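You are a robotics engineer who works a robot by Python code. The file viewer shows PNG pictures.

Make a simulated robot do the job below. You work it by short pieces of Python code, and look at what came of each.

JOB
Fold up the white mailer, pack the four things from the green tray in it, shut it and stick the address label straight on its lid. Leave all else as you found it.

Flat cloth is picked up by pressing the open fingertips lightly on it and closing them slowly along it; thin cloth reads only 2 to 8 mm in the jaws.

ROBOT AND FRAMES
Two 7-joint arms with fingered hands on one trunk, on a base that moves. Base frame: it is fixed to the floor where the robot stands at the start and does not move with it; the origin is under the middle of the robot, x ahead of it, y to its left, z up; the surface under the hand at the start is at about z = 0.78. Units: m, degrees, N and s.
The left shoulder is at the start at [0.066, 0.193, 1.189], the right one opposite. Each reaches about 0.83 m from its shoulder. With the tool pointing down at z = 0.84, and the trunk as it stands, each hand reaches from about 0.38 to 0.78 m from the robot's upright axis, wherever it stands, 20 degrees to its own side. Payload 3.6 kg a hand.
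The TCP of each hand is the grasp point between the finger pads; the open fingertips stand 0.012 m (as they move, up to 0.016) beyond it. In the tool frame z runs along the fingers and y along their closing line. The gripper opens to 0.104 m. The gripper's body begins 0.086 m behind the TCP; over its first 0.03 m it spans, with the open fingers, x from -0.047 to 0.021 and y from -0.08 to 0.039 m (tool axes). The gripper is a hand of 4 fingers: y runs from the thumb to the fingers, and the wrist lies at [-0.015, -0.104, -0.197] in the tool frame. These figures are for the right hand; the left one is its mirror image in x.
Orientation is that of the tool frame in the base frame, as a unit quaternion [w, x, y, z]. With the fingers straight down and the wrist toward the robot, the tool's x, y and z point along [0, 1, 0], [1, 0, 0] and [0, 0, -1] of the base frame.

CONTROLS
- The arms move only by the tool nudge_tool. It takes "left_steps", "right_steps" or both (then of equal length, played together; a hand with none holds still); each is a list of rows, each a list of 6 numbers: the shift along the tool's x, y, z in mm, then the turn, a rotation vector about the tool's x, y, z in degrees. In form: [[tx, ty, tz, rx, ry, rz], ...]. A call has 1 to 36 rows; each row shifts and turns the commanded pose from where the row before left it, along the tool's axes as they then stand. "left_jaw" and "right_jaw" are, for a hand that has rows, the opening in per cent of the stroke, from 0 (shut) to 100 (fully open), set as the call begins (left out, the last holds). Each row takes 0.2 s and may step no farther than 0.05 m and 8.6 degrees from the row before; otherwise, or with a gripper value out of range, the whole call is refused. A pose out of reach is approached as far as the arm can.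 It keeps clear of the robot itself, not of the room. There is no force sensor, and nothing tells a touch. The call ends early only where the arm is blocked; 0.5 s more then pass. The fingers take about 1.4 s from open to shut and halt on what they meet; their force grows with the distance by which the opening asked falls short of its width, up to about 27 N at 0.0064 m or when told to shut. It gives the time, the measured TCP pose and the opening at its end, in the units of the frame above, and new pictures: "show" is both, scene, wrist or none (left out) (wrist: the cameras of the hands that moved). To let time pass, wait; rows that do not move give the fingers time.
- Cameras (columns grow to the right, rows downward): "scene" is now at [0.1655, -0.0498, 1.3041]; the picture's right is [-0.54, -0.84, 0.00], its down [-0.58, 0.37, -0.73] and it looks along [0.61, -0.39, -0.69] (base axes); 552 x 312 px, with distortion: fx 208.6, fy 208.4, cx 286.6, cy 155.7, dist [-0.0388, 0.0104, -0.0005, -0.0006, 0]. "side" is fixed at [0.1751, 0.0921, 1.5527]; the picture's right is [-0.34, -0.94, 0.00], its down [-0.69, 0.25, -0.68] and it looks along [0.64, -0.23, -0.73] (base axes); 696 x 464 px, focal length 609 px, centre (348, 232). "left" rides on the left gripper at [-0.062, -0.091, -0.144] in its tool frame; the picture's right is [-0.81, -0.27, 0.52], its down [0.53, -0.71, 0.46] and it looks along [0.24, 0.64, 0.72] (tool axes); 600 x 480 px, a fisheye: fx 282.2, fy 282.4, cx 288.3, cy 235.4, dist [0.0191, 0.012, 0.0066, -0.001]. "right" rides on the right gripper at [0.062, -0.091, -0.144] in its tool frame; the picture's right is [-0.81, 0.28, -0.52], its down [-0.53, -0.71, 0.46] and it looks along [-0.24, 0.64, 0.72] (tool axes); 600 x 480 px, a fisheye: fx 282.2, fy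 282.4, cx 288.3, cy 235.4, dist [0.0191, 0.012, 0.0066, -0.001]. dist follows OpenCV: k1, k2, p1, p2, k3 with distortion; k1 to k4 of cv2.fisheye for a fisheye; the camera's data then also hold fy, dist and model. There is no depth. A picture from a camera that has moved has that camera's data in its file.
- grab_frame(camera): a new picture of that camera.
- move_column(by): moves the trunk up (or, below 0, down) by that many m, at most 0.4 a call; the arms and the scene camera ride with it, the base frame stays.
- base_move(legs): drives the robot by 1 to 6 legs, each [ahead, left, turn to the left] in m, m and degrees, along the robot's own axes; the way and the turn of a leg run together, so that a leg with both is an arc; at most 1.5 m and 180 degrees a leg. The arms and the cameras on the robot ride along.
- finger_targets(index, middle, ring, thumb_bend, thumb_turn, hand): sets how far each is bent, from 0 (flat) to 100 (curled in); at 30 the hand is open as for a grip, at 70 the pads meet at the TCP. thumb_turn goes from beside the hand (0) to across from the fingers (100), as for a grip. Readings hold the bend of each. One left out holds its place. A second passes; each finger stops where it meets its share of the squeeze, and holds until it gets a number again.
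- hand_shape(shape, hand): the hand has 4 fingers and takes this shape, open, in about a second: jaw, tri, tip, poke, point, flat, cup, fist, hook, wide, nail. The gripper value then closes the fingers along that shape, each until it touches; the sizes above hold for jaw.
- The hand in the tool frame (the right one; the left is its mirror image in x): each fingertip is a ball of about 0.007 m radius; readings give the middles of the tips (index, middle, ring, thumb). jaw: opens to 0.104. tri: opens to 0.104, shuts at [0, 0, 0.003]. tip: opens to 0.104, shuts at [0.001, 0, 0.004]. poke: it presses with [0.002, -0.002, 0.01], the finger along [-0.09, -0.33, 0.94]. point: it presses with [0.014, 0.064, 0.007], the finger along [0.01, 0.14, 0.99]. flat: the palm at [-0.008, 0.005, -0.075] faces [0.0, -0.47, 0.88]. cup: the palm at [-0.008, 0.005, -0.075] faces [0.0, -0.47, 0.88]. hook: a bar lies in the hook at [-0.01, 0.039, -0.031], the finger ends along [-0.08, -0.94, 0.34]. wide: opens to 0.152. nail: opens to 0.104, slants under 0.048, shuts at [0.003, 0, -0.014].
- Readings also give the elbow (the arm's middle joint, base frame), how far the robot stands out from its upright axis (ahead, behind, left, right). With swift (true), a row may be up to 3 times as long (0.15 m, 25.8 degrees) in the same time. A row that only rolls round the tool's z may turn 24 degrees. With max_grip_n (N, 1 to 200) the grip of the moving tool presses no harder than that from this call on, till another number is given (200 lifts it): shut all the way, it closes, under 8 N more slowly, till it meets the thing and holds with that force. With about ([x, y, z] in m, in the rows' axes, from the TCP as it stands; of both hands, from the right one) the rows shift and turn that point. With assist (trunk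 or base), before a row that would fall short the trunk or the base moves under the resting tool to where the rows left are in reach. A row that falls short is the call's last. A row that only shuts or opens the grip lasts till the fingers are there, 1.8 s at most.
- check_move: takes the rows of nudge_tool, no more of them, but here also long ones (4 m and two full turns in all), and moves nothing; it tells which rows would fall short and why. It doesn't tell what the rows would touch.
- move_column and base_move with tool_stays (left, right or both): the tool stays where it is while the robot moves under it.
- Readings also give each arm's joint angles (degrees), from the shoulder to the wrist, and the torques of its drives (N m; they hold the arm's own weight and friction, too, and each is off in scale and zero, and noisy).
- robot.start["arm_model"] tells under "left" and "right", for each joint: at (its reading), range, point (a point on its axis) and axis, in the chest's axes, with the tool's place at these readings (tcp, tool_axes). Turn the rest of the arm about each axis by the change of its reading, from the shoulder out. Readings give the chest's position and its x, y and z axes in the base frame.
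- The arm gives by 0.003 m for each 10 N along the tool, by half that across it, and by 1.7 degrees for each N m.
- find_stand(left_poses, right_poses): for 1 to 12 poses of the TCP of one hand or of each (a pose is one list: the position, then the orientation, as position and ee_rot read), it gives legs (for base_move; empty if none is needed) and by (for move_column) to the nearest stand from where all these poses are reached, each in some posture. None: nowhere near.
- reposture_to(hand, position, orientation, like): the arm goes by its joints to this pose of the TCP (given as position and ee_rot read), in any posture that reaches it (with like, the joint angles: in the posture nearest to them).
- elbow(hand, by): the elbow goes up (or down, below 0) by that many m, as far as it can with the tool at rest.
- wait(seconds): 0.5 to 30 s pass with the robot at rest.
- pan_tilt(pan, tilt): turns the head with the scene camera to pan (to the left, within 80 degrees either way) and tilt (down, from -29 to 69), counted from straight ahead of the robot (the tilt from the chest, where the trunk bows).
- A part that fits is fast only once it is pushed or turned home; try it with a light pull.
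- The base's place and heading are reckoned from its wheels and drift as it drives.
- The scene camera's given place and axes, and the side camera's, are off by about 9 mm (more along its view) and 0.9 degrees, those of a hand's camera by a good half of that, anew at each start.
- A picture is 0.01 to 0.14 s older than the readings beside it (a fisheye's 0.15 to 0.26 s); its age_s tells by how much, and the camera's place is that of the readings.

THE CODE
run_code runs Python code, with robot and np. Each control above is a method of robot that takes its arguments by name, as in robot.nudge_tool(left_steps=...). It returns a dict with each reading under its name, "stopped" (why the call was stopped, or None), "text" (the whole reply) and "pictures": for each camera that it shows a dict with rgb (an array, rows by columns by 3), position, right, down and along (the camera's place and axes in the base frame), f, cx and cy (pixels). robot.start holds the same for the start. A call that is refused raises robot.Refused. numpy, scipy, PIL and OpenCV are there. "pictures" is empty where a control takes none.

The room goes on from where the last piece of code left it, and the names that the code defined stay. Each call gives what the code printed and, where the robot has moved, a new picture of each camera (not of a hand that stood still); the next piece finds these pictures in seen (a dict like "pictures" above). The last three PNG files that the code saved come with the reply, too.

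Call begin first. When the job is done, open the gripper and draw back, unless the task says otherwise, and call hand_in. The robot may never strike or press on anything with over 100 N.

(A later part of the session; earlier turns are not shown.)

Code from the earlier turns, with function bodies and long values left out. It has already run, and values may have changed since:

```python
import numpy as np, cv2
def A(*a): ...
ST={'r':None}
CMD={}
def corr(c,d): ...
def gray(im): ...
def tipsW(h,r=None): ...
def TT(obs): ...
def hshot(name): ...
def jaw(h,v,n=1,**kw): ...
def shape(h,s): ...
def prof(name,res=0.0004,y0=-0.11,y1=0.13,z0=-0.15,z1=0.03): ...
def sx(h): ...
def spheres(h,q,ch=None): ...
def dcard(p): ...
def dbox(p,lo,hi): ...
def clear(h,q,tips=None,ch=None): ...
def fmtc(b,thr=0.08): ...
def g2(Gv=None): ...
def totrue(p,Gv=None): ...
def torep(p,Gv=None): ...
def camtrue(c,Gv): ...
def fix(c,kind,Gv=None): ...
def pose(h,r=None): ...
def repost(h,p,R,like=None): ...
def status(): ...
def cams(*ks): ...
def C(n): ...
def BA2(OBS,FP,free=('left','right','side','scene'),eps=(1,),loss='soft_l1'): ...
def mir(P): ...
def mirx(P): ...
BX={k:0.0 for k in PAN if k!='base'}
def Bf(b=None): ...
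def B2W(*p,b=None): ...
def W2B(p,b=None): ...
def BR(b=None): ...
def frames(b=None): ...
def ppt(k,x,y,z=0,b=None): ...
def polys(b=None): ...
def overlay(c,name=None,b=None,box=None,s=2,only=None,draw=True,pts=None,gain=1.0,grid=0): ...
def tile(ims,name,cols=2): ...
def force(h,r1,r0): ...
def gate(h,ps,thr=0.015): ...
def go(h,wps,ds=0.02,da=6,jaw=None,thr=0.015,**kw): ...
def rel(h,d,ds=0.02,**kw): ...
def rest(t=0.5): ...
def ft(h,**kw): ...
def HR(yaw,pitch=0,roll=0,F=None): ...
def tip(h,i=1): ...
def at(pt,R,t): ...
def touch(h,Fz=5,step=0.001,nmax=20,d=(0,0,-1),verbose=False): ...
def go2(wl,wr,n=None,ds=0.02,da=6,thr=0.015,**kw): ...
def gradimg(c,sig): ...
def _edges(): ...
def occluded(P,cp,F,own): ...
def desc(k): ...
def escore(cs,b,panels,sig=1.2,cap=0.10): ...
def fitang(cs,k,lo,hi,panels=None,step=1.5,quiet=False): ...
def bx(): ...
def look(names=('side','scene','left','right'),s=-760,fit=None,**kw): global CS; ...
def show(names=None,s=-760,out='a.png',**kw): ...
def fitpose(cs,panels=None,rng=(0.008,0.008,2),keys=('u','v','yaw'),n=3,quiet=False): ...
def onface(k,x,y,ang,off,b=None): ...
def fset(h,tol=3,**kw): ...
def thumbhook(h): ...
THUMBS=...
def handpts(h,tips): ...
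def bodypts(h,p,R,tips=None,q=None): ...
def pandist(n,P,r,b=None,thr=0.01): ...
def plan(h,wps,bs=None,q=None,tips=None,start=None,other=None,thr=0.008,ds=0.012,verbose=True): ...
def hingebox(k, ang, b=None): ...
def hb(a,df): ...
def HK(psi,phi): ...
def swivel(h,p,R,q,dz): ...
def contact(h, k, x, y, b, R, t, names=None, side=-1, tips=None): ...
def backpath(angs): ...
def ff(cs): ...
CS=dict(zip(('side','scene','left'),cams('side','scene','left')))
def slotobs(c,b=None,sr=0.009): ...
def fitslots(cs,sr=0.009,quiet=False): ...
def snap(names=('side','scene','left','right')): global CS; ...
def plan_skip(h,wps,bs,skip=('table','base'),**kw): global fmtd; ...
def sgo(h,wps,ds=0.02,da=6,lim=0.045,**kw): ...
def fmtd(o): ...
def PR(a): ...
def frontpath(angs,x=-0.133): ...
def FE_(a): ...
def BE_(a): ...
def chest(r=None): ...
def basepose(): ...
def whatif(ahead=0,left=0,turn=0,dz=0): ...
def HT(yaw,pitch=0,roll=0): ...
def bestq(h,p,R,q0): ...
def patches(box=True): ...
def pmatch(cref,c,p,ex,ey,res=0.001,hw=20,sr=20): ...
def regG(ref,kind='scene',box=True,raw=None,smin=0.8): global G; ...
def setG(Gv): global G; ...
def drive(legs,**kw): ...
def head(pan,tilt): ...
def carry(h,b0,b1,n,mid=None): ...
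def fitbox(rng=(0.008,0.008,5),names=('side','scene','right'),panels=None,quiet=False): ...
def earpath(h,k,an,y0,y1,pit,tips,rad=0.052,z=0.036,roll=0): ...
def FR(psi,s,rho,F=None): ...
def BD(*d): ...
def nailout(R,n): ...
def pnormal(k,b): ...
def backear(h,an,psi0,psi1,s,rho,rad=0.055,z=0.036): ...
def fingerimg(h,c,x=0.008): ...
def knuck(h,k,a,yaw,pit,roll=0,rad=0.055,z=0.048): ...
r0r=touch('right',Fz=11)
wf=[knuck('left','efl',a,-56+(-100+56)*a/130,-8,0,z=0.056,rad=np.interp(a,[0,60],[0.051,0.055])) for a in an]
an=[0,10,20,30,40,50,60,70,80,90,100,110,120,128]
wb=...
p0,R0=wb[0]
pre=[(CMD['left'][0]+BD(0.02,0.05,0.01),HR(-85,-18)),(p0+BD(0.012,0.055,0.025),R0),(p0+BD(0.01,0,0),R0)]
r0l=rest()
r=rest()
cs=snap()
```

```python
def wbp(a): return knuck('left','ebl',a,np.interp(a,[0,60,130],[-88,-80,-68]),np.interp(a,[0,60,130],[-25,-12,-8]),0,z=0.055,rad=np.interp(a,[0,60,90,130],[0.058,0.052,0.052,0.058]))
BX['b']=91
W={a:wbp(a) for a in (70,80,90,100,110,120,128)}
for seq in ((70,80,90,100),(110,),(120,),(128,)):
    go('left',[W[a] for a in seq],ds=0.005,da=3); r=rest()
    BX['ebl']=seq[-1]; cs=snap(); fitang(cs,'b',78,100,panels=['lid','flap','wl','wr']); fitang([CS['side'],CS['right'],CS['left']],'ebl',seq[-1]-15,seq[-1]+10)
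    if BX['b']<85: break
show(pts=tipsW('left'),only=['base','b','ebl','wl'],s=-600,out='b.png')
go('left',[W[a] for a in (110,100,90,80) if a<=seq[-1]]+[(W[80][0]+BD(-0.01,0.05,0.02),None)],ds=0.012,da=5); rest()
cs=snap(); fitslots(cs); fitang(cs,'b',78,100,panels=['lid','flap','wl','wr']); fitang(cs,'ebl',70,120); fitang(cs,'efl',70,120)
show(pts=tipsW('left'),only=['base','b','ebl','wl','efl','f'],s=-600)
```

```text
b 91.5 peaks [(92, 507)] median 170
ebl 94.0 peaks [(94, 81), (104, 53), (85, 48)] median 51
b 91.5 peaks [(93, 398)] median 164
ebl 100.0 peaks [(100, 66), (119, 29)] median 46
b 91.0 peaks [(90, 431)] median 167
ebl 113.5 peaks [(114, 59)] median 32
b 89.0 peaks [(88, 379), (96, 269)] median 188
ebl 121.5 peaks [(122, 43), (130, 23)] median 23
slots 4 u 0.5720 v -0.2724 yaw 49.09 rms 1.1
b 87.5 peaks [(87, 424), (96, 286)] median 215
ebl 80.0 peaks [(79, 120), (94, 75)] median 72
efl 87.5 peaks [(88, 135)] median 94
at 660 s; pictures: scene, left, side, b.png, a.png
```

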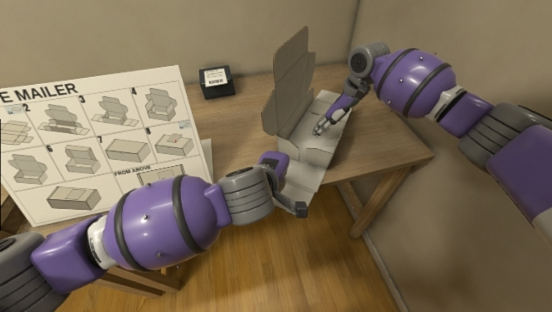

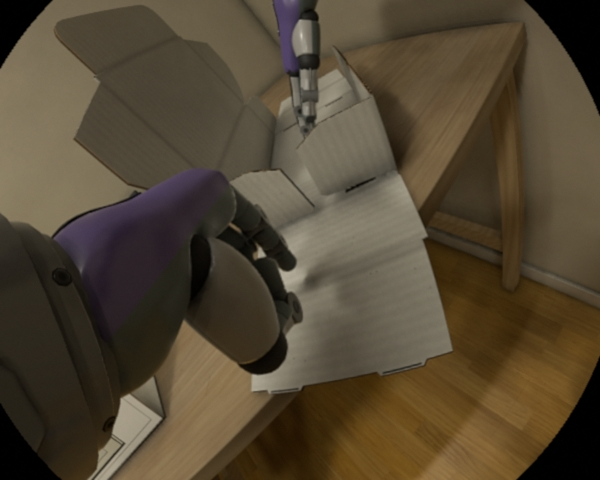

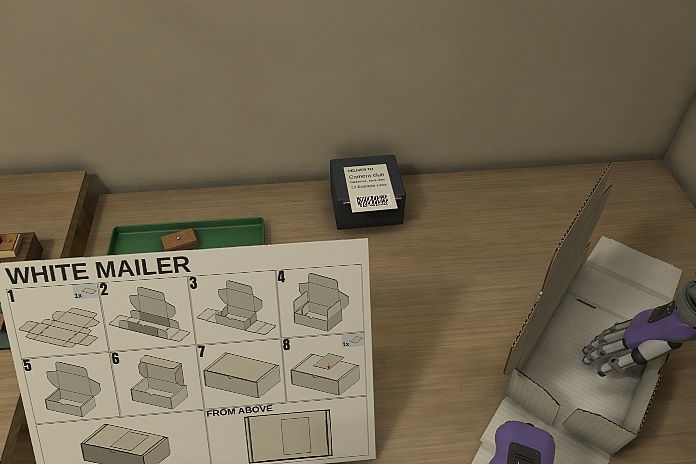

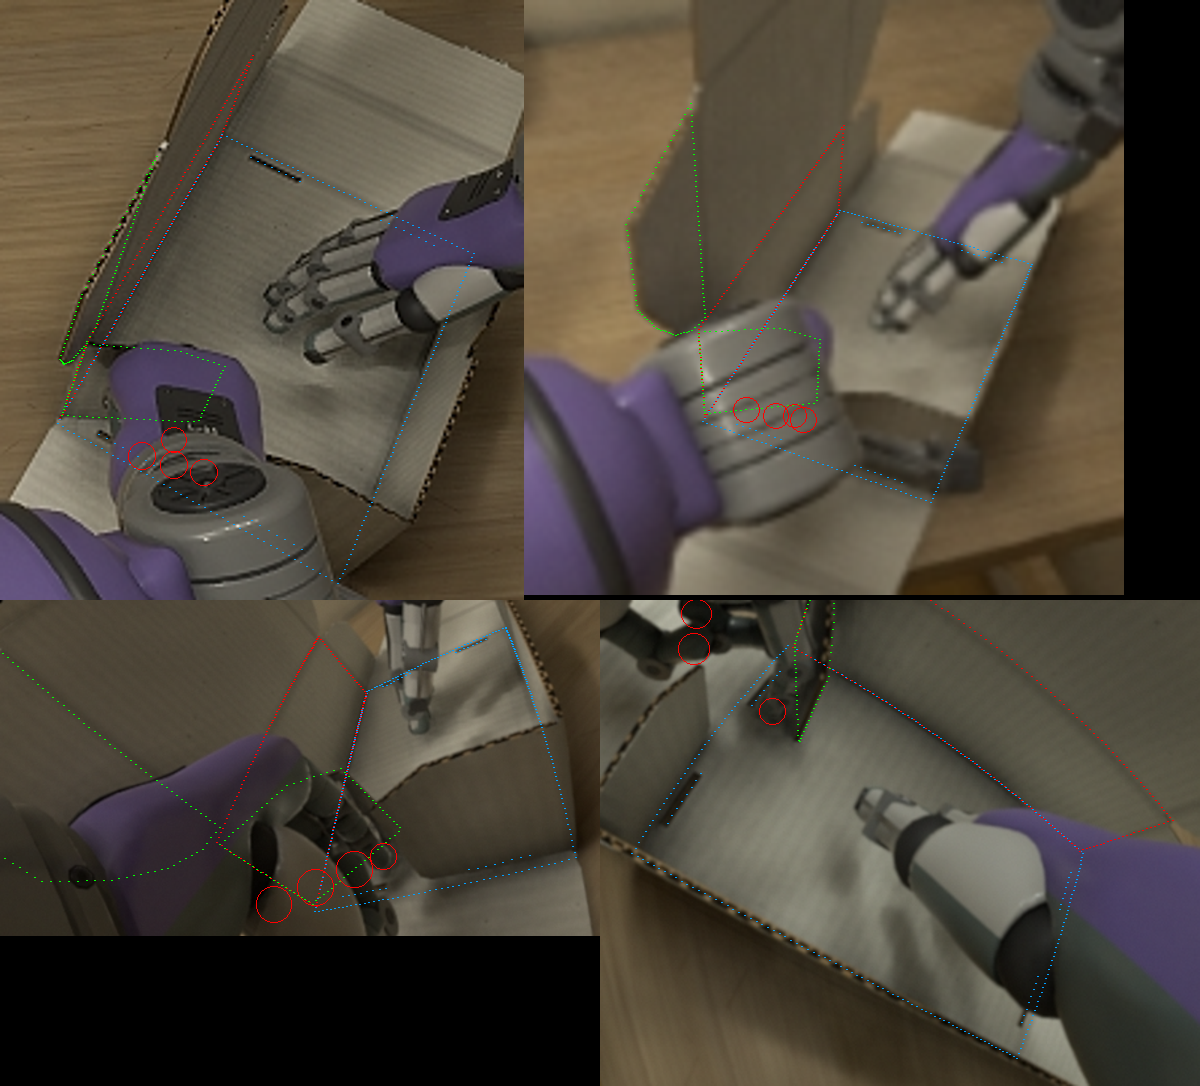

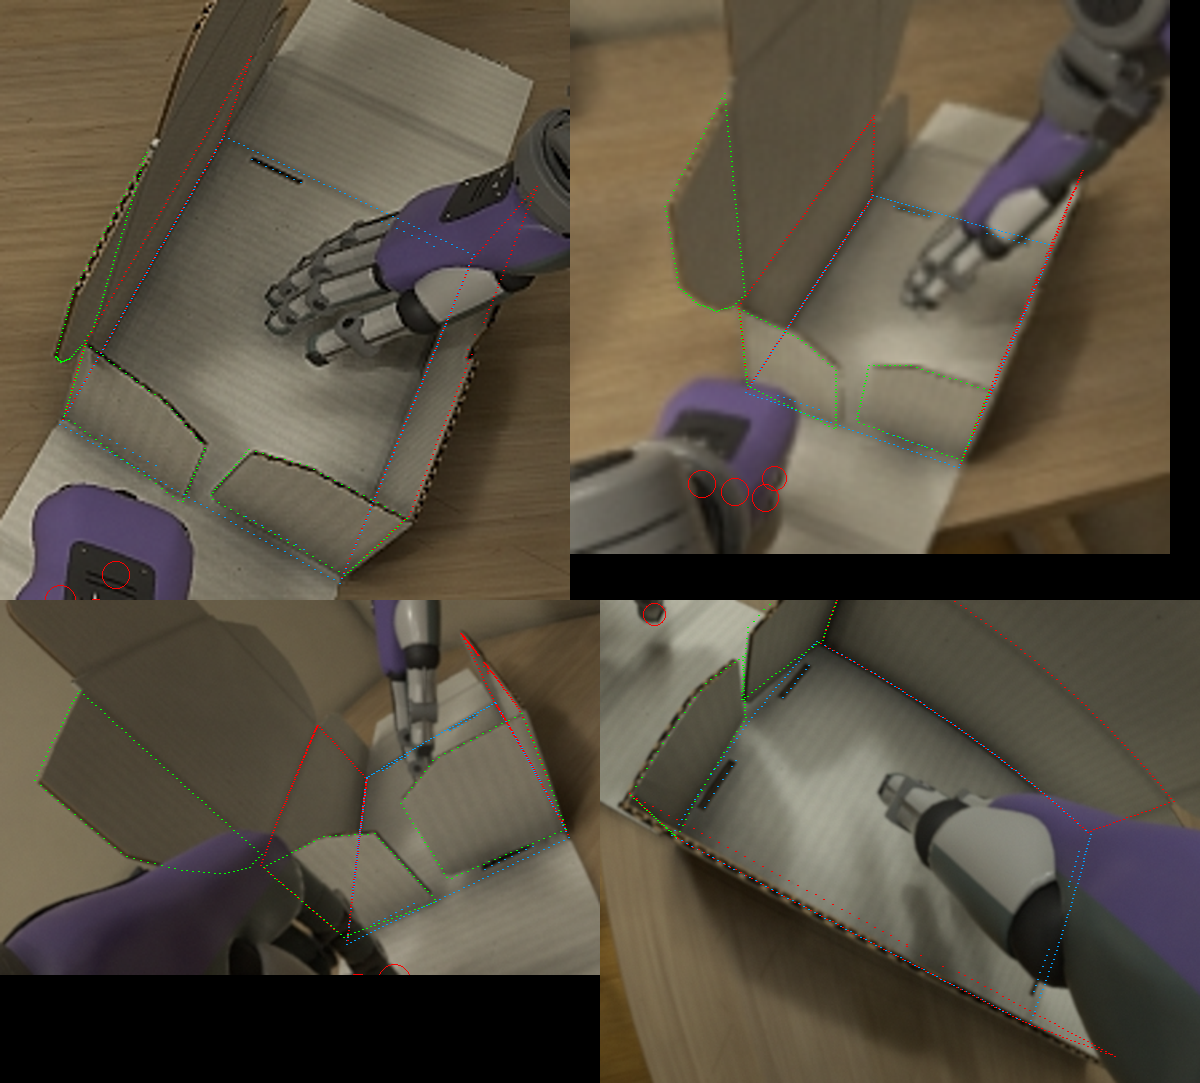

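```python
BX['b']=90
def wbp(a): return knuck('left','ebl',a,np.interp(a,[75,140],[-78,-60]),-8,0,z=0.055,rad=np.interp(a,[75,95,140],[0.049,0.049,0.058]))
an=(75,90,100,110,120,130,139); w=[wbp(a) for a in an]
BX['ebl']=75; plan('left',w,[{'ebl':a} for a in an],thr=0.008)
go('left',w,ds=0.005,da=3); rest()
BX['ebl']=130; cs=snap(); fitang(cs,'b',78,100,panels=['lid','flap','wl','wr']); fitang([CS['side'],CS['right'],CS['left']],'ebl',115,145)
show(pts=tipsW('left'),only=['base','b','ebl','wl'],s=-600,out='b.png')
go('left',w[:-1][::-1]+[(w[0][0]+BD(-0.01,0.05,0.03),HR(-85,-15))],ds=0.012,da=5); rest()
cs=snap(); fitslots(cs); fitang(cs,'b',78,100,panels=['lid','flap','wl','wr']); fitang(cs,'ebl',70,120); fitang(cs,'efl',70,120); status()
show(pts=tipsW('left'),only=['base','b','ebl','wl','efl','f'],s=-600)
```

```text
0 q [ 87  11 -87  95  21 -62  59]    | index_tip/sl:5 index/ebl:5
1 q [ 87   7 -86  92  19 -66  63]    | index_tip/sl:5 index/ebl:5
2 q [ 86   5 -86  89  18 -67  65]    | index_tip/sl:5 index/ebl:5 index_tip/base:8
3 q [ 86   2 -86  86  17 -69  66]    | index_tip/base:5 index_tip/sl:5 index/ebl:5
4 q [ 86  -1 -85  82  16 -70  68]    | index_tip/base:5 index/ebl:5
5 q [ 86  -4 -85  78  15 -71  69]    | index_tip/base:5 index/ebl:5
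6 q [ 86  -6 -84  75  14 -71  70]    | index/ebl:4 thumb/efl:5 index_tip/base:5 ring/ebl:6 thumb_tip/efl:6 middle/ebl:7
b 86.0 peaks [(86, 356), (94, 285)] median 198
ebl 130.5 peaks [(130, 49)] median 30
slots 5 u 0.5722 v -0.2722 yaw 49.12 rms 1.1
b 86.0 peaks [(86, 463), (94, 276)] median 194
ebl 89.0 peaks [(90, 117)] median 82
efl 87.5 peaks [(86, 135), (110, 83), (118, 74)] median 100
left T [ 0.4142 -0.1102  0.825 ] q [ 87  22 -89 112  15 -59  61] el [0.251 0.276 1.   ] err [ 1.  -0.5 -1.2] [ 0.  -0.1 -0.2] w 0.0417 
right T [ 0.5097 -0.3493  0.8206] q [ 82  49 -48  73  68 -86 -26] el [ 0.243 -0.424  1.041] err [2.9 1.3 4.3] [ 1.3 -2.   0.1] w 0.0961
at 670 s; pictures: scene, left, side, b.png, a.png
```

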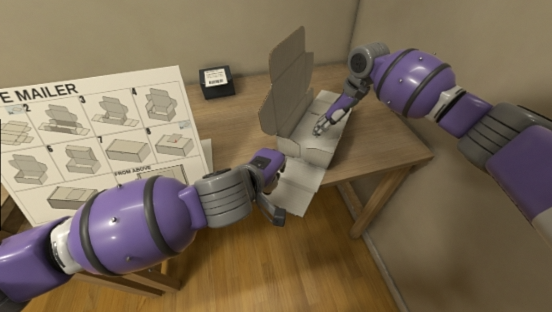

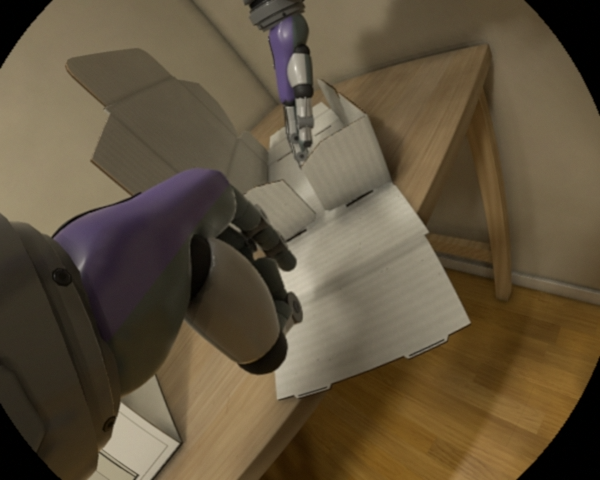

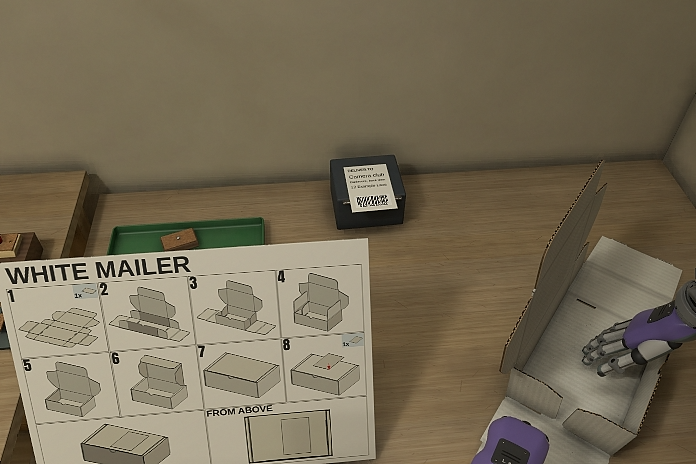

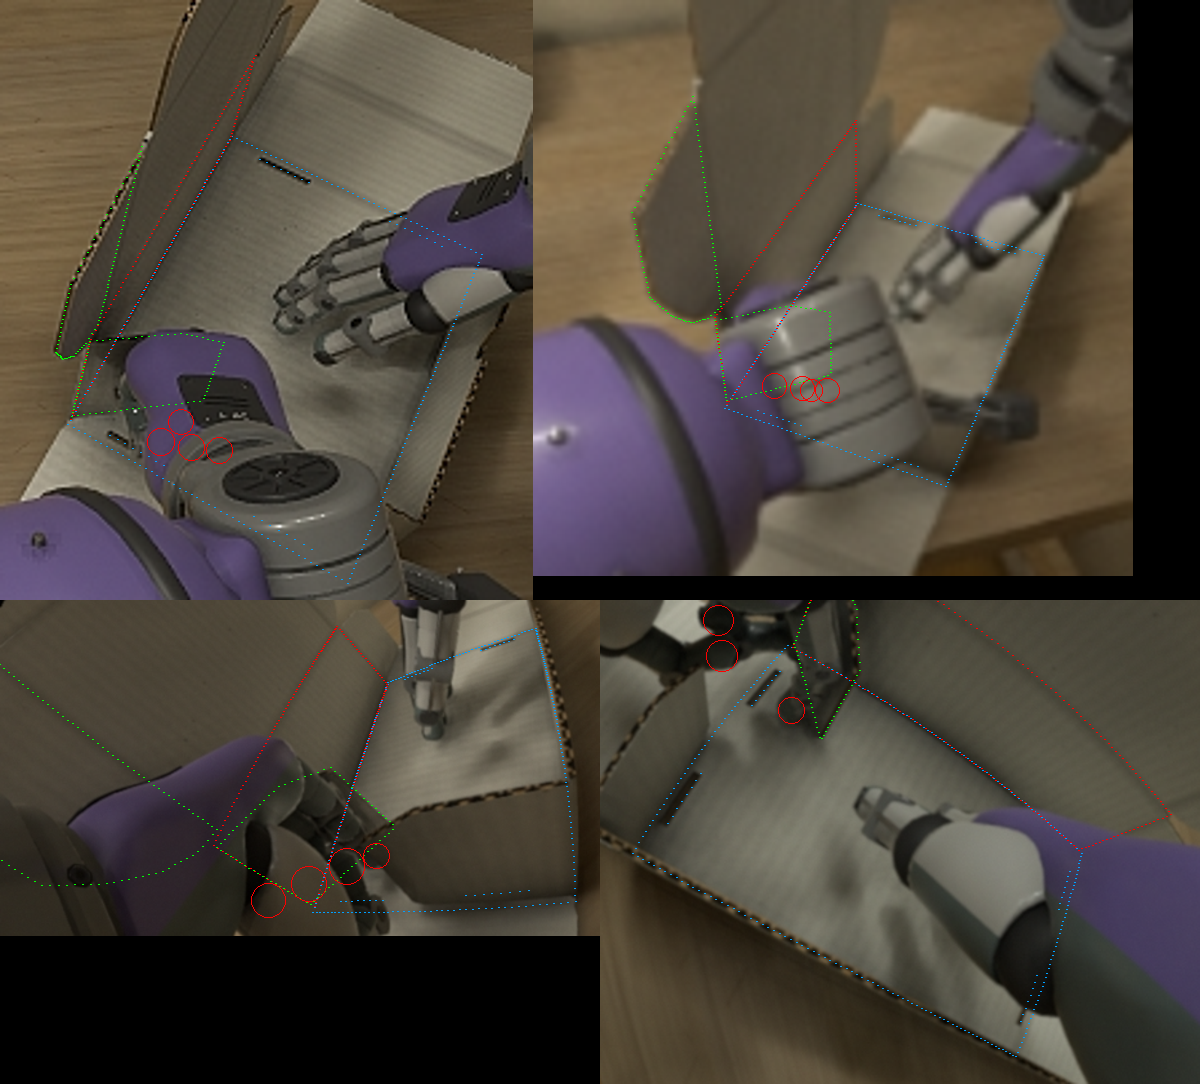

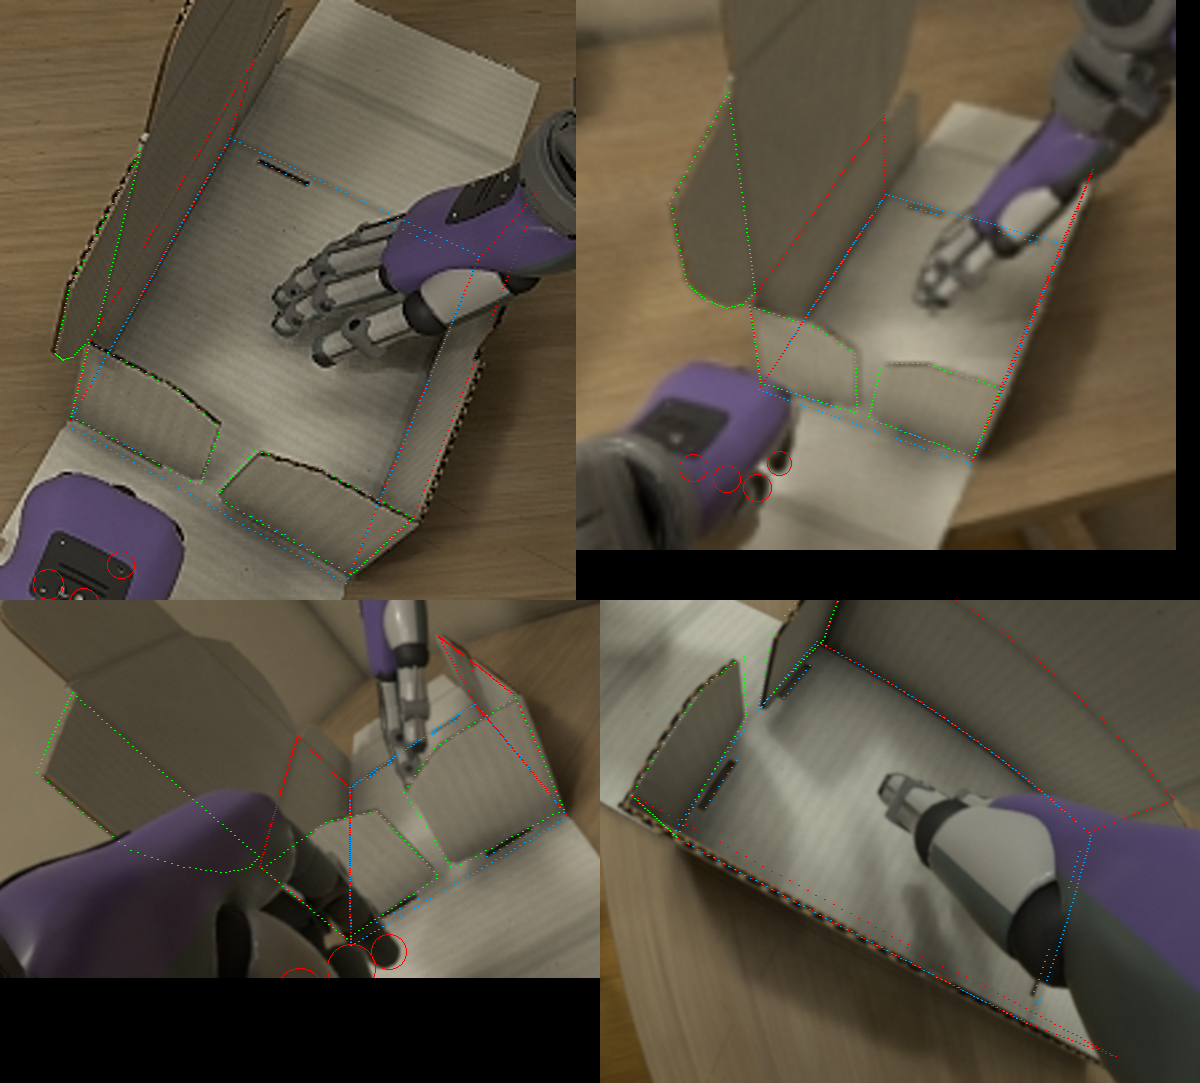

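```python
FIST={'right':[[0.005,-0.005,-0.058],[-0.010,-0.006,-0.057],[-0.026,-0.010,-0.063],[0.1071,-0.0459,-0.0898]]}
FIST['left']=[[-a,b,c] for a,b,c in FIST['right']]
if len(THUMBS)==10: THUMBS=THUMBS+[((0.1071,-0.0459,-0.0898),(0.058,-0.038,-0.098),(0.088,-0.043,-0.093))]
def sidest(sy,a,ph): 
    s='l' if sy>0 else 'r'; return {'s'+s:a,'t'+s:ph/2,'i'+s:ph/2}
def fistp(h,a,ph,pit,X,r2,yaw=-90):
    sy=1 if h=='left' else -1; k='il' if sy>0 else 'ir'; t=A(-0.011*sx(h),0.018,-0.035)
    return contact(h,k,X,sy*(0.198+r2),sidest(sy,a,ph),HR(sy*yaw,pit),t,names=['index','middle','ring'],tips=FIST[h])
SEQ=[(0,0,-85,-0.035,0.047),(15,0,-78,-0.033,0.047),(30,0,-70,-0.028,0.048),(50,0,-60,-0.02,0.05),(70,0,-52,-0.012,0.052),(90,0,-45,-0.008,0.054),(90,30,-32,-0.008,0.054),(90,60,-18,-0.008,0.054),(90,90,-2,-0.008,0.052),(90,110,10,-0.008,0.05),(90,128,20,-0.008,0.05)]
ws=[fistp('left',*s) for s in SEQ]; bs=[sidest(1,*s[:2]) for s in SEQ]
Rp2=HR(0,31,10); pp2,_=at(B2W(0.0,-0.045,0.007),Rp2,tip('right',1)); qp,e=bestq('right',pp2,Rp2,ST['r']['right_joint angles']); oth=bodypts('right',pp2,Rp2,None,qp)
print(qp.round(0),fmtc(clear('right',qp)),fmtd(pandist(*oth,thr=0.02)))
for ph in (60,90,120): print(ph,fmtd({k:v for k,v in pandist(*oth,{**BX,**sidest(1,90,ph)},0.04).items() if k.endswith('il')}))
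p0,R0=ws[0]
pre=[(CMD['left'][0]+BD(-0.04,0.07,0.0),HR(-88,-35)),(p0+BD(0,0.07,0.04),HR(-90,-70)),(p0+BD(0,0.07,-0.012),R0),(p0+BD(0,0,-0.012),R0)]
q=plan('left',pre+ws,[{}]*4+bs,tips=FIST['left'],other=oth,thr=0.015)
```

```text
[ 92.  40. -50.  46.  71. -92. -40.]  middle_tip/base:0 middle_tip/table:3 ring_tip/base:5 middle/base:9 index_tip/base:12 ring/base:14
60 
90 thumb/il:31 thumb_tip/il:33
120 
0 q [ 67  34 -92 127 -28 -52  73]    | 
1 q [  50   25  -91   90 -113  -53  138]    | 
2 q [  49    8  -96   49 -127  -83  160]    | 
3 q [  55   -9 -110   24 -110  -88  169] IK1   | middle/il:11 index/il:14 ring/il:15
4 q [  58   -5 -110   34 -110  -85  164]    | middle/il:0 index/il:3 ring/il:3 palm/il:13
5 q [  63    9 -107   67 -104  -71  147]    | middle/il:0 index/il:3 ring/il:3 palm/il:13
6 q [  67   16 -104   86  -94  -59  134]    | middle/il:0 index/il:2 ring/il:4
7 q [ 71  20 -98  99 -72 -47 115]    | middle/il:0 index/il:2 ring/il:5
8 q [ 79  18 -95 103 -47 -44  99]    | middle/il:0 index/il:2 ring/il:7
9 q [ 88  12 -96  98 -28 -43  92]    | middle/il:0 index/il:2 ring/il:8
10 q [ 100    6 -100   92    0  -44   83]    | middle/il:0 index/il:2 ring/il:8
11 q [ 110   -3 -106   80   29  -40   72]    | middle/il:0 index/il:2 ring/il:8
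12 q [ 115  -13 -111   62   67  -39   47]    | middle/il:0 index/il:3 ring/il:7
13 q [ 108  -20 -101   44   76  -53   25]   other:34 | middle/il:0 index/il:2 ring/il:6
14 q [102 -20 -90  42  69 -62  20] IK17  other:23 | middle/il:0 index/il:2 ring/il:5
at 670 s; pictures: none, as the robot has not moved
```

```python
SEQ=[(0,0,-60,-0.035,0.045),(15,0,-62,-0.033,0.047),(30,0,-62,-0.028,0.048),(50,0,-57,-0.02,0.05),(70,0,-52,-0.012,0.052),(90,0,-45,-0.008,0.054),(90,30,-36,-0.006,0.054),(90,60,-25,-0.004,0.054),(90,90,-12,-0.002,0.05),(90,110,-3,0,0.048),(90,128,4,0,0.046)]
YW=[-90]*6+[-92,-94,-97,-99,-100]
ws=[fistp('left',*s,yaw=y) for s,y in zip(SEQ,YW)]; bs=[sidest(1,*s[:2]) for s in SEQ]
p0,R0=ws[0]
pre=[(CMD['left'][0]+BD(-0.04,0.07,0.0),HR(-88,-35)),(p0+BD(0,0.06,0.05),R0),(p0+BD(0,0.06,-0.012),R0),(p0+BD(0,0,-0.012),R0)]
q=plan('left',pre+ws,[{}]*4+bs,tips=FIST['left'],other=oth,thr=0.015)
```

```text
0 q [ 67  34 -92 127 -28 -52  73]    | 
1 q [  50   26  -90   94 -102  -45  129]    | 
2 q [  50   20  -94   76 -110  -52  142]    | 
3 q [  54   11  -93   66 -109  -50  145]    | middle/il:11 ring/il:13
4 q [  54   13  -92   70 -107  -48  143]    | middle/il:0 ring/il:2 index/il:4 palm/il:7
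5 q [  54   18  -89   84 -103  -44  134]    | middle/il:-1 ring/il:2 index/il:3 palm/il:7
6 q [ 54  20 -84  93 -96 -38 124]    | middle/il:0 index/il:3 ring/il:4 palm/il:11
7 q [ 56  20 -78 101 -70 -31 100]    | middle/il:0 index/il:2 ring/il:4
8 q [ 66  17 -80 103 -46 -34  85]    | middle/il:0 index/il:2 ring/il:7
9 q [ 78  12 -84  98 -25 -39  77]    | middle/il:0 index/il:2 ring/il:8
10 q [ 89   8 -89  92  -5 -39  71]    | middle/il:0 index/il:2 ring/il:8
11 q [ 99   2 -96  81  18 -36  64]    | middle/il:0 index/il:3 ring/il:7
12 q [ 109   -5 -107   69   50  -31   49]    | middle/il:0 index/il:2 ring/il:6
13 q [ 111  -11 -111   60   74  -32   29]    | middle/il:0 index/il:1 ring/il:5 middle_tip/il:14 index_tip/il:15
14 q [ 110  -14 -109   51   84  -40   16]    | index/il:0 middle/il:0 ring/il:6 index_tip/il:13 middle_tip/il:13
at 670 s; pictures: none, as the robot has not moved
```

```python
rel('right',(0,0,0.014),ds=0.005)
Rp2=HR(-6,31,6); pp2,_=at(B2W(0.0,-0.042,0.007),Rp2,tip('right',1))
sgo('right',[(pp2+A(0,0,0.005),Rp2)],ds=0.01); r0r=touch('right',Fz=13)
go('left',pre[:1]); fset('left',index=100,middle=100,ring=100,thumb_turn=0,thumb_bend=0); FIST['left']=ST['r']['left_fingertips']
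cs=snap(); fitslots(cs)
ws=[fistp('left',*s,yaw=y) for s,y in zip(SEQ,YW)]
p0,R0=ws[0]; pre=[(p0+BD(0,0.06,0.05),R0),(p0+BD(0,0.06,-0.012),R0),(p0+BD(0,0,-0.012),R0)]
plan('left',pre+ws,[{}]*3+bs,thr=0.012)
go('left',pre[:2]); go('left',pre[2:],ds=0.012); r0l=rest(); status()
cs=snap(); show(pts=tipsW('left'),only=['base','sl','tl','il','efl','ebl'],s=-700)
```

```text
right touch n 19 lag 6.3 F [ 0.3  1.3 12.6] tipz [14.5  5.4 10.3 56. ]
left [100.0, 100.0, 100.0, 0.0, 2.0] [[-5, -7, -57], [11, -7, -57], [25, -8, -63], [-107, -46, -89]]
slots 4 u 0.5702 v -0.2740 yaw 48.86 rms 0.7
0 q [  50   26  -90   94 -102  -44  129]    | 
1 q [  50   20  -94   77 -110  -52  142]    | 
2 q [  54   11  -93   66 -109  -49  146]    | middle/il:11
3 q [  54   13  -92   70 -107  -48  143]    | middle/il:0 ring/il:2 index/il:4 palm/il:7
4 q [  54   18  -89   84 -103  -44  134]    | middle/il:-1 ring/il:2 index/il:3 palm/il:6
5 q [ 54  20 -84  93 -96 -38 124]    | middle/il:0 index/il:3 ring/il:3 palm/il:11
6 q [ 56  20 -78 101 -70 -31 100]    | middle/il:0 index/il:1 ring/il:4
7 q [ 66  17 -81 102 -45 -34  85]    | middle/il:0 index/il:1 ring/il:5
8 q [ 78  12 -84  98 -25 -38  77]    | middle/il:0 index/il:2 ring/il:6
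9 q [ 89   8 -89  91  -5 -38  71]    | middle/il:0 index/il:2 ring/il:6
10 q [100   2 -96  81  18 -35  64]    | middle/il:0 index/il:3 ring/il:6
11 q [ 110   -6 -108   69   51  -30   49]    | middle/il:0 index/il:2 ring/il:6
12 q [ 112  -11 -111   59   75  -32   29]    | index/il:0 middle/il:0 ring/il:6
13 q [ 110  -15 -109   51   86  -39   16]   other:36 | index/il:0 middle/il:1 ring/il:7
left T [ 0.373  -0.164   0.6876] q [  54   10  -94   65 -109  -50  147] el [0.132 0.205 0.876] err [ 0.  -1.2 -1.8] [-0.2 -0.  -0.3] w 0.0995 table:0.043(palm)
right T [ 0.5298 -0.3569  0.821 ] q [ 86  44 -47  58  69 -87 -31] el [ 0.264 -0.406  1.045] err [ 3.8 -0.2  5.4] [ 1.6 -2.8  0.2] w 0.0961
at 695 s; pictures: scene, right, left, side, a.png
```

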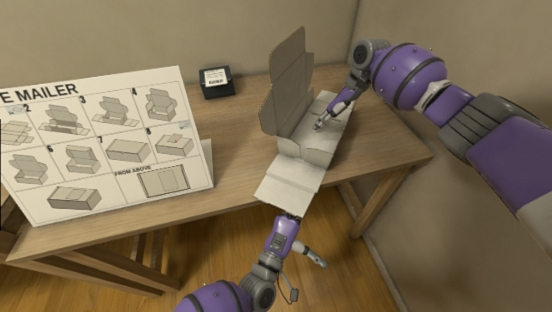

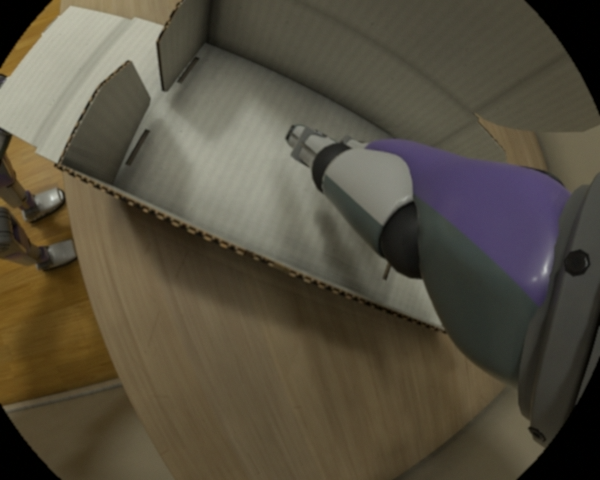

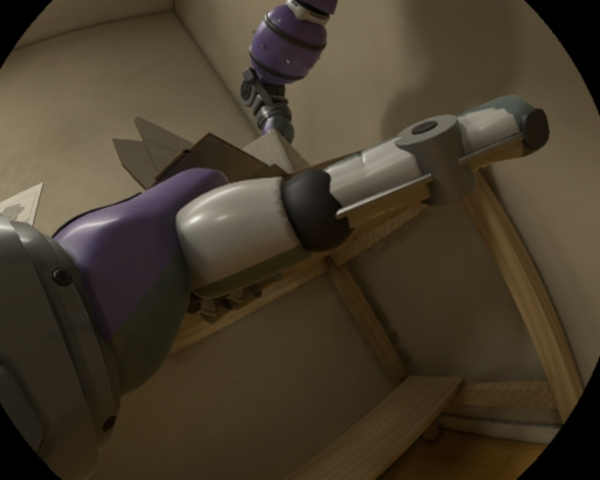

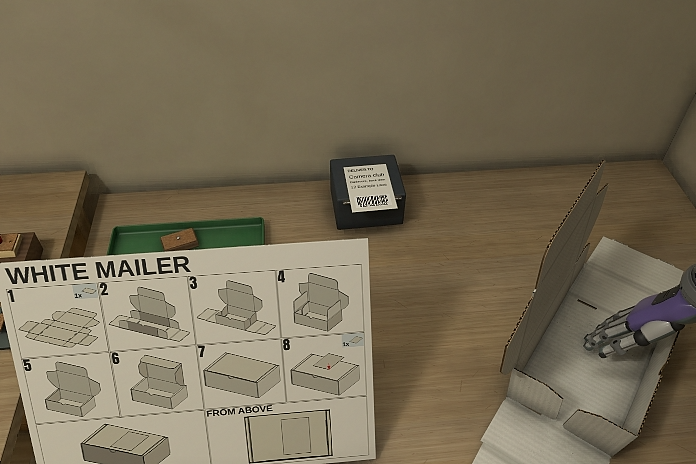

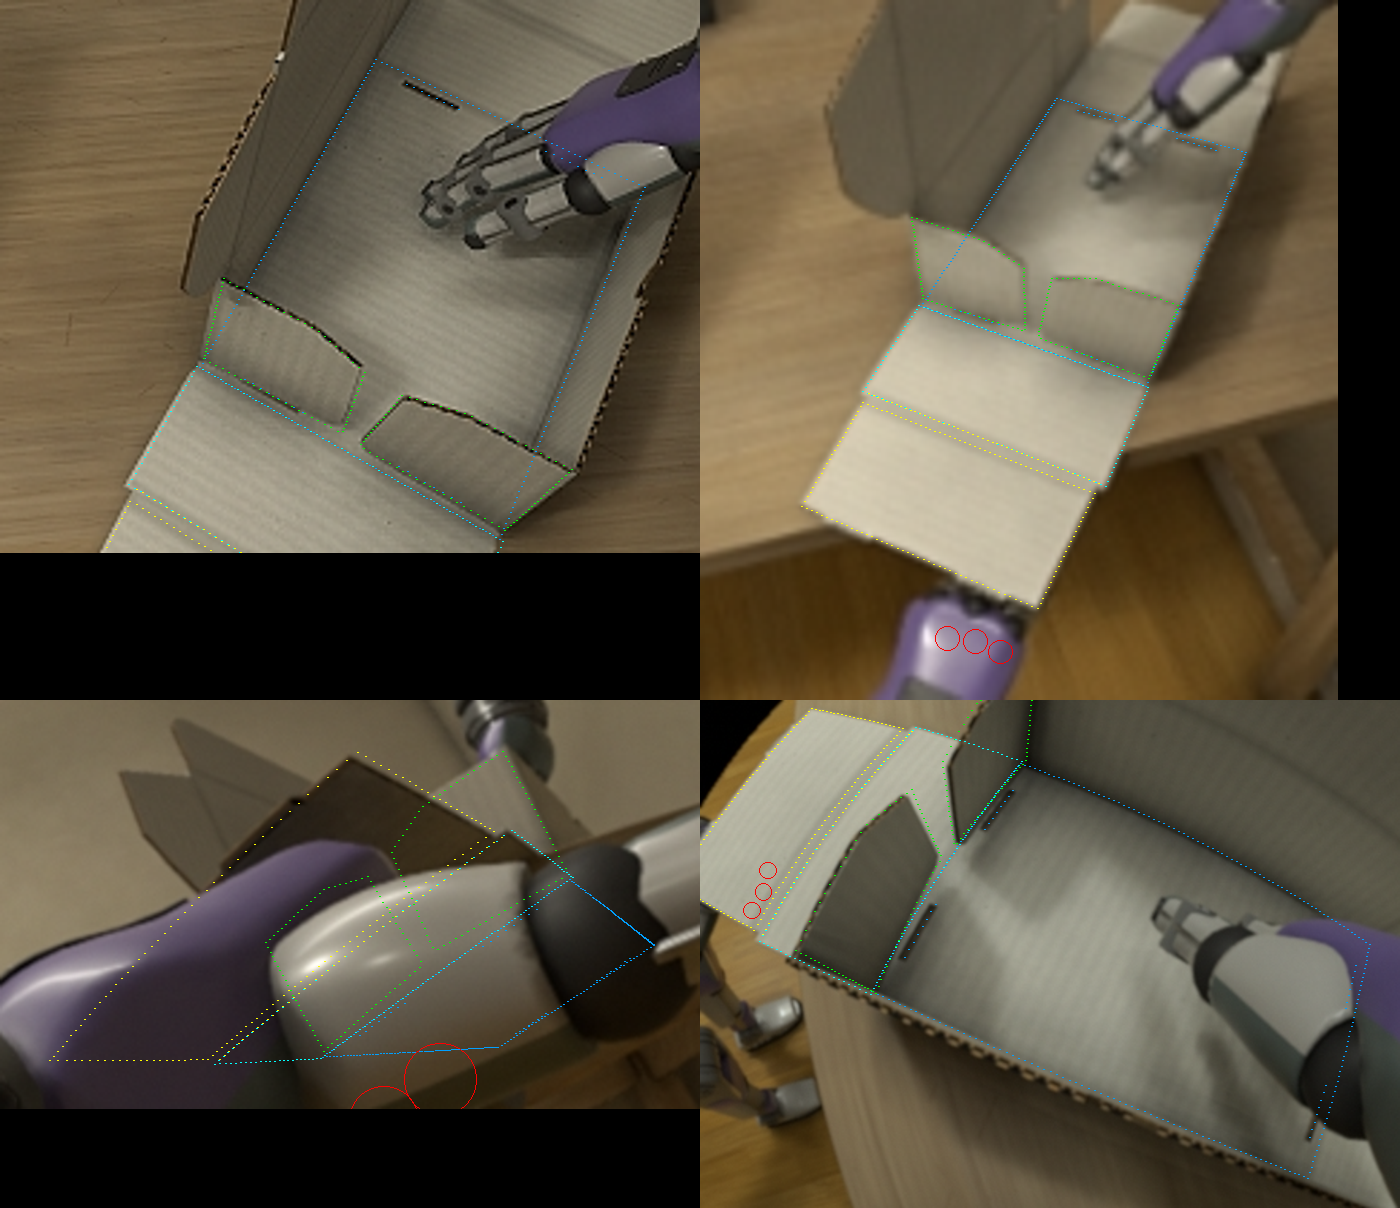

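```python
def seqi(SEQ,YW,a0,a1,step=8):
    S=A(SEQ); s=S[:,0]+S[:,1]; out=[]
    for x in np.linspace(a0,a1,max(2,int(abs(a1-a0)/step)+1)):
        out.append(([float(np.interp(x,s,S[:,j])) for j in range(S.shape[1])],float(np.interp(x,s,YW))))
    return out
w=[fistp('left',*s,yaw=y) for s,y in seqi(SEQ,YW,0,50)]
go('left',w,ds=0.007,da=3); r=rest(); print('FR',force('right',r,r0r).round(1))
BX['sl']=50; cs=snap(); fitslots(cs); fitang(cs,'sl',30,65); status()
show(pts=tipsW('left'),only=['base','sl','tl','il','efl','ebl'],s=-700)
```

```text
FR [ 3.9  3.6 11.6]
slots 4 u 0.5703 v -0.2734 yaw 48.87 rms 0.7
sl 49.5 peaks [(50, 458), (45, 455), (39, 402)] median 375
left T [ 0.4039 -0.1709  0.8384] q [ 57  20 -79 101 -71 -32 102] el [0.144 0.256 0.892] err [-0.1 -1.  -0.8] [-0.4  0.1 -0.2] w 0.0997 
right T [ 0.5299 -0.3567  0.8208] q [ 86  44 -47  58  69 -87 -31] el [ 0.264 -0.404  1.043] err [3.9 0.  5.2] [ 1.6 -2.8  0.2] w 0.0961
at 702 s; pictures: scene, left, side, a.png
```

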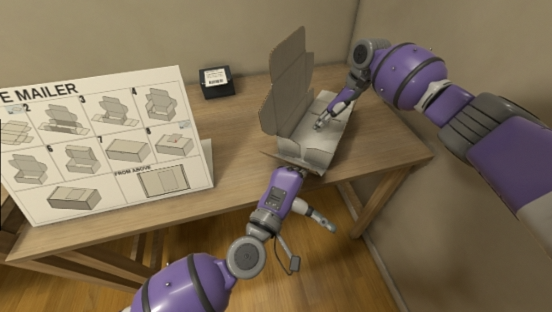

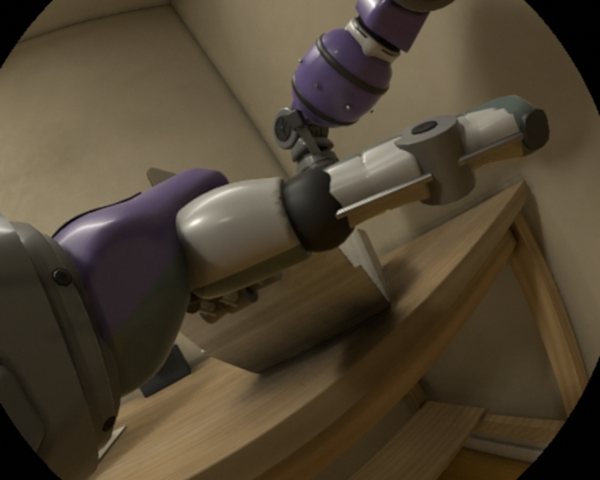

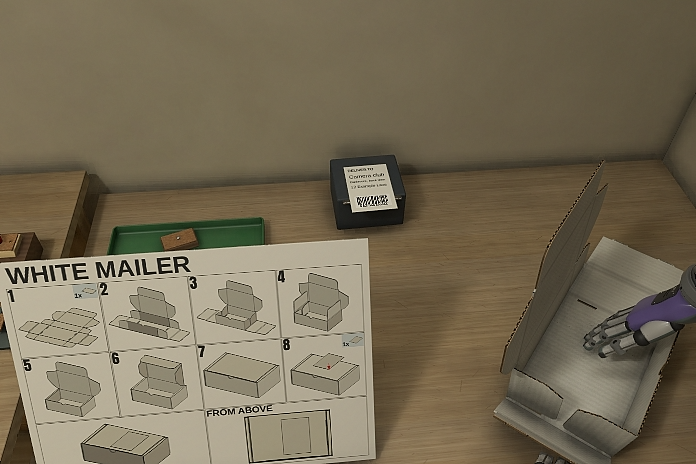

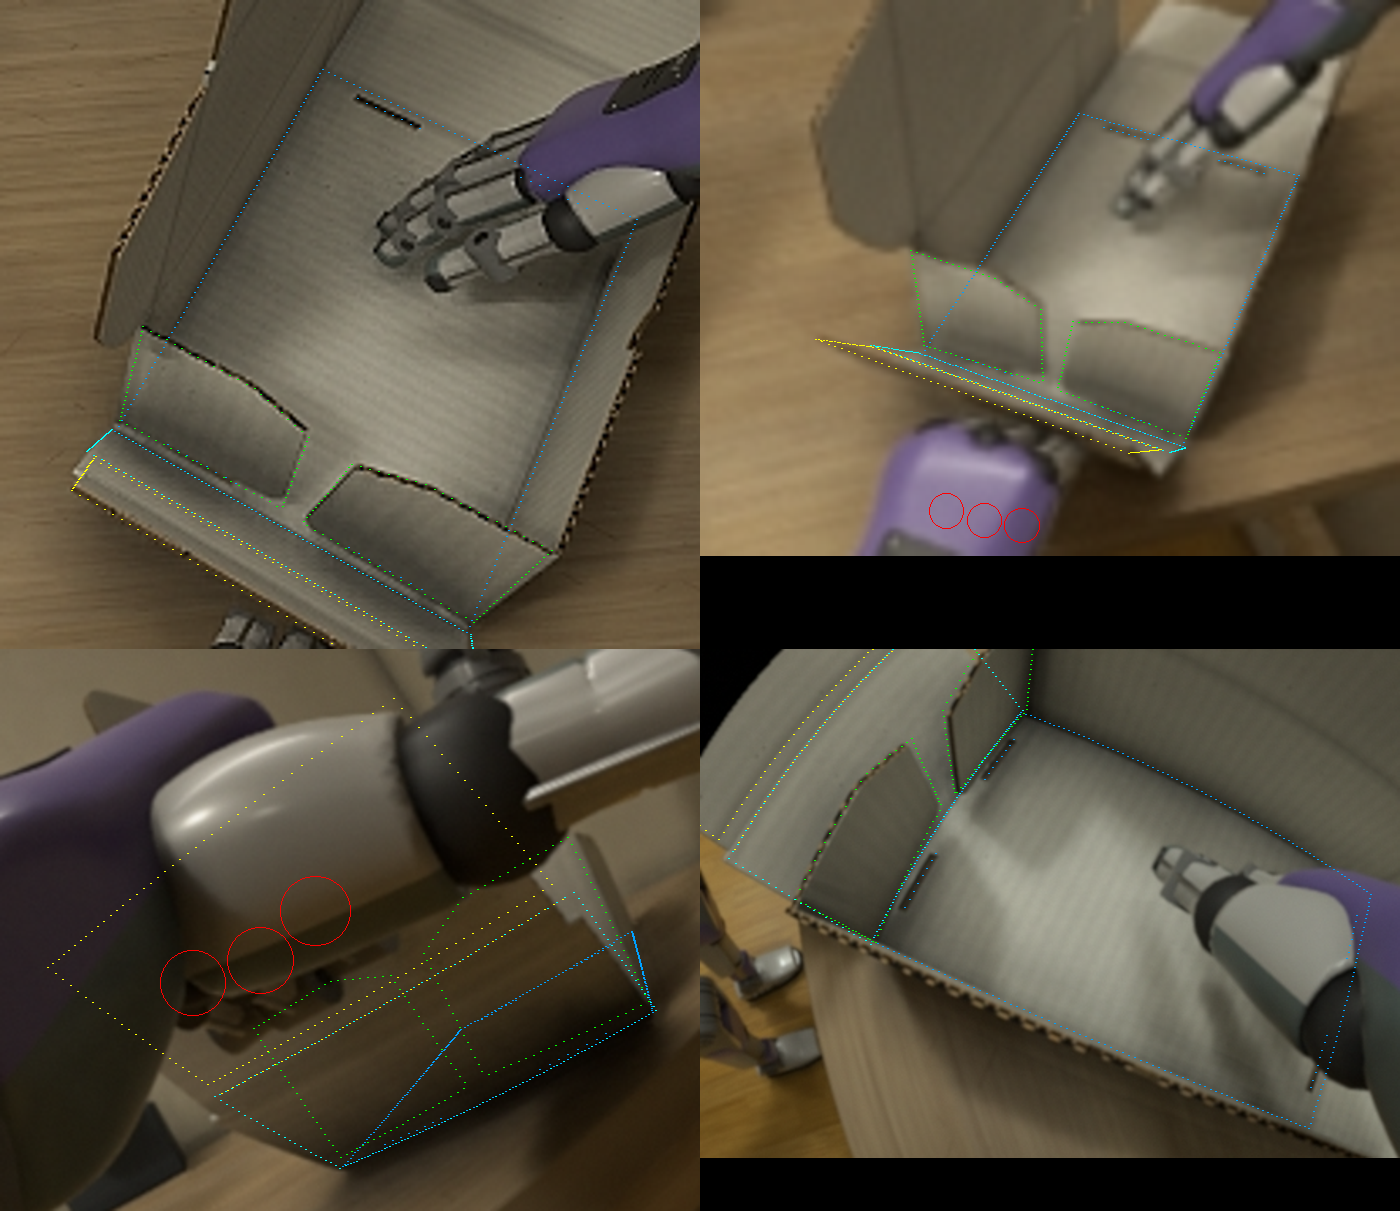

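```python
def fitside(cs,sy,a0,ph0,da=14,dp=30):
    s='l' if sy>0 else 'r'; ks=['s'+s,'t'+s,'i'+s]; best=[]
    for a in np.arange(a0-da,min(a0+da,96),2.5):
        for ph in np.arange(ph0-dp,ph0+dp+1,4.):
            best.append((escore(cs,{**BX,**sidest(sy,a,ph)},ks,1.6),a,ph))
    best.sort(reverse=True); _,a,ph=best[0]
    _,a,ph=max((escore(cs,{**BX,**sidest(sy,a+x,ph+y)},ks,1.2),a+x,ph+y) for x in (-1.5,-0.7,0,0.7,1.5) for y in (-3,-1.5,0,1.5,3))
    BX.update(sidest(sy,float(a),float(ph))); print('side',s,round(a,1),'roll',round(ph,1),[tuple(np.round(b).astype(int).tolist()) for b in best[:4]])
w=[fistp('left',*s,yaw=y) for s,y in seqi(SEQ,YW,55,125)]
go('left',w,ds=0.007,da=3); r=rest(); print('FR',force('right',r,r0r).round(1))
cs=snap(); fitslots(cs); fitside(cs,1,86,40); status()
show(pts=tipsW('left'),only=['base','sl','tl','il','efl','ebl'],s=-700)
```

```text
FR [ 4.1  3.3 11.5]
slots 3 u 0.5702 v -0.2733 yaw 49.17 rms 0.6
side l 91.3 roll 29.0 [(441, 92, 26), (429, 92, 30), (428, 92, 34), (421, 92, 38)]
left T [ 0.4884 -0.2254  0.8777] q [ 91   7 -90  90  -2 -38  71] el [0.281 0.199 1.009] err [-1.6  0.3  0.3] [-0.3 -0.3 -0.4] w 0.0986 
right T [ 0.5299 -0.3567  0.8208] q [ 86  44 -47  58  69 -87 -31] el [ 0.263 -0.404  1.046] err [3.9 0.  5.2] [ 1.6 -2.6  0.3] w 0.0961
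at 708 s; pictures: scene, left, side, a.png
```

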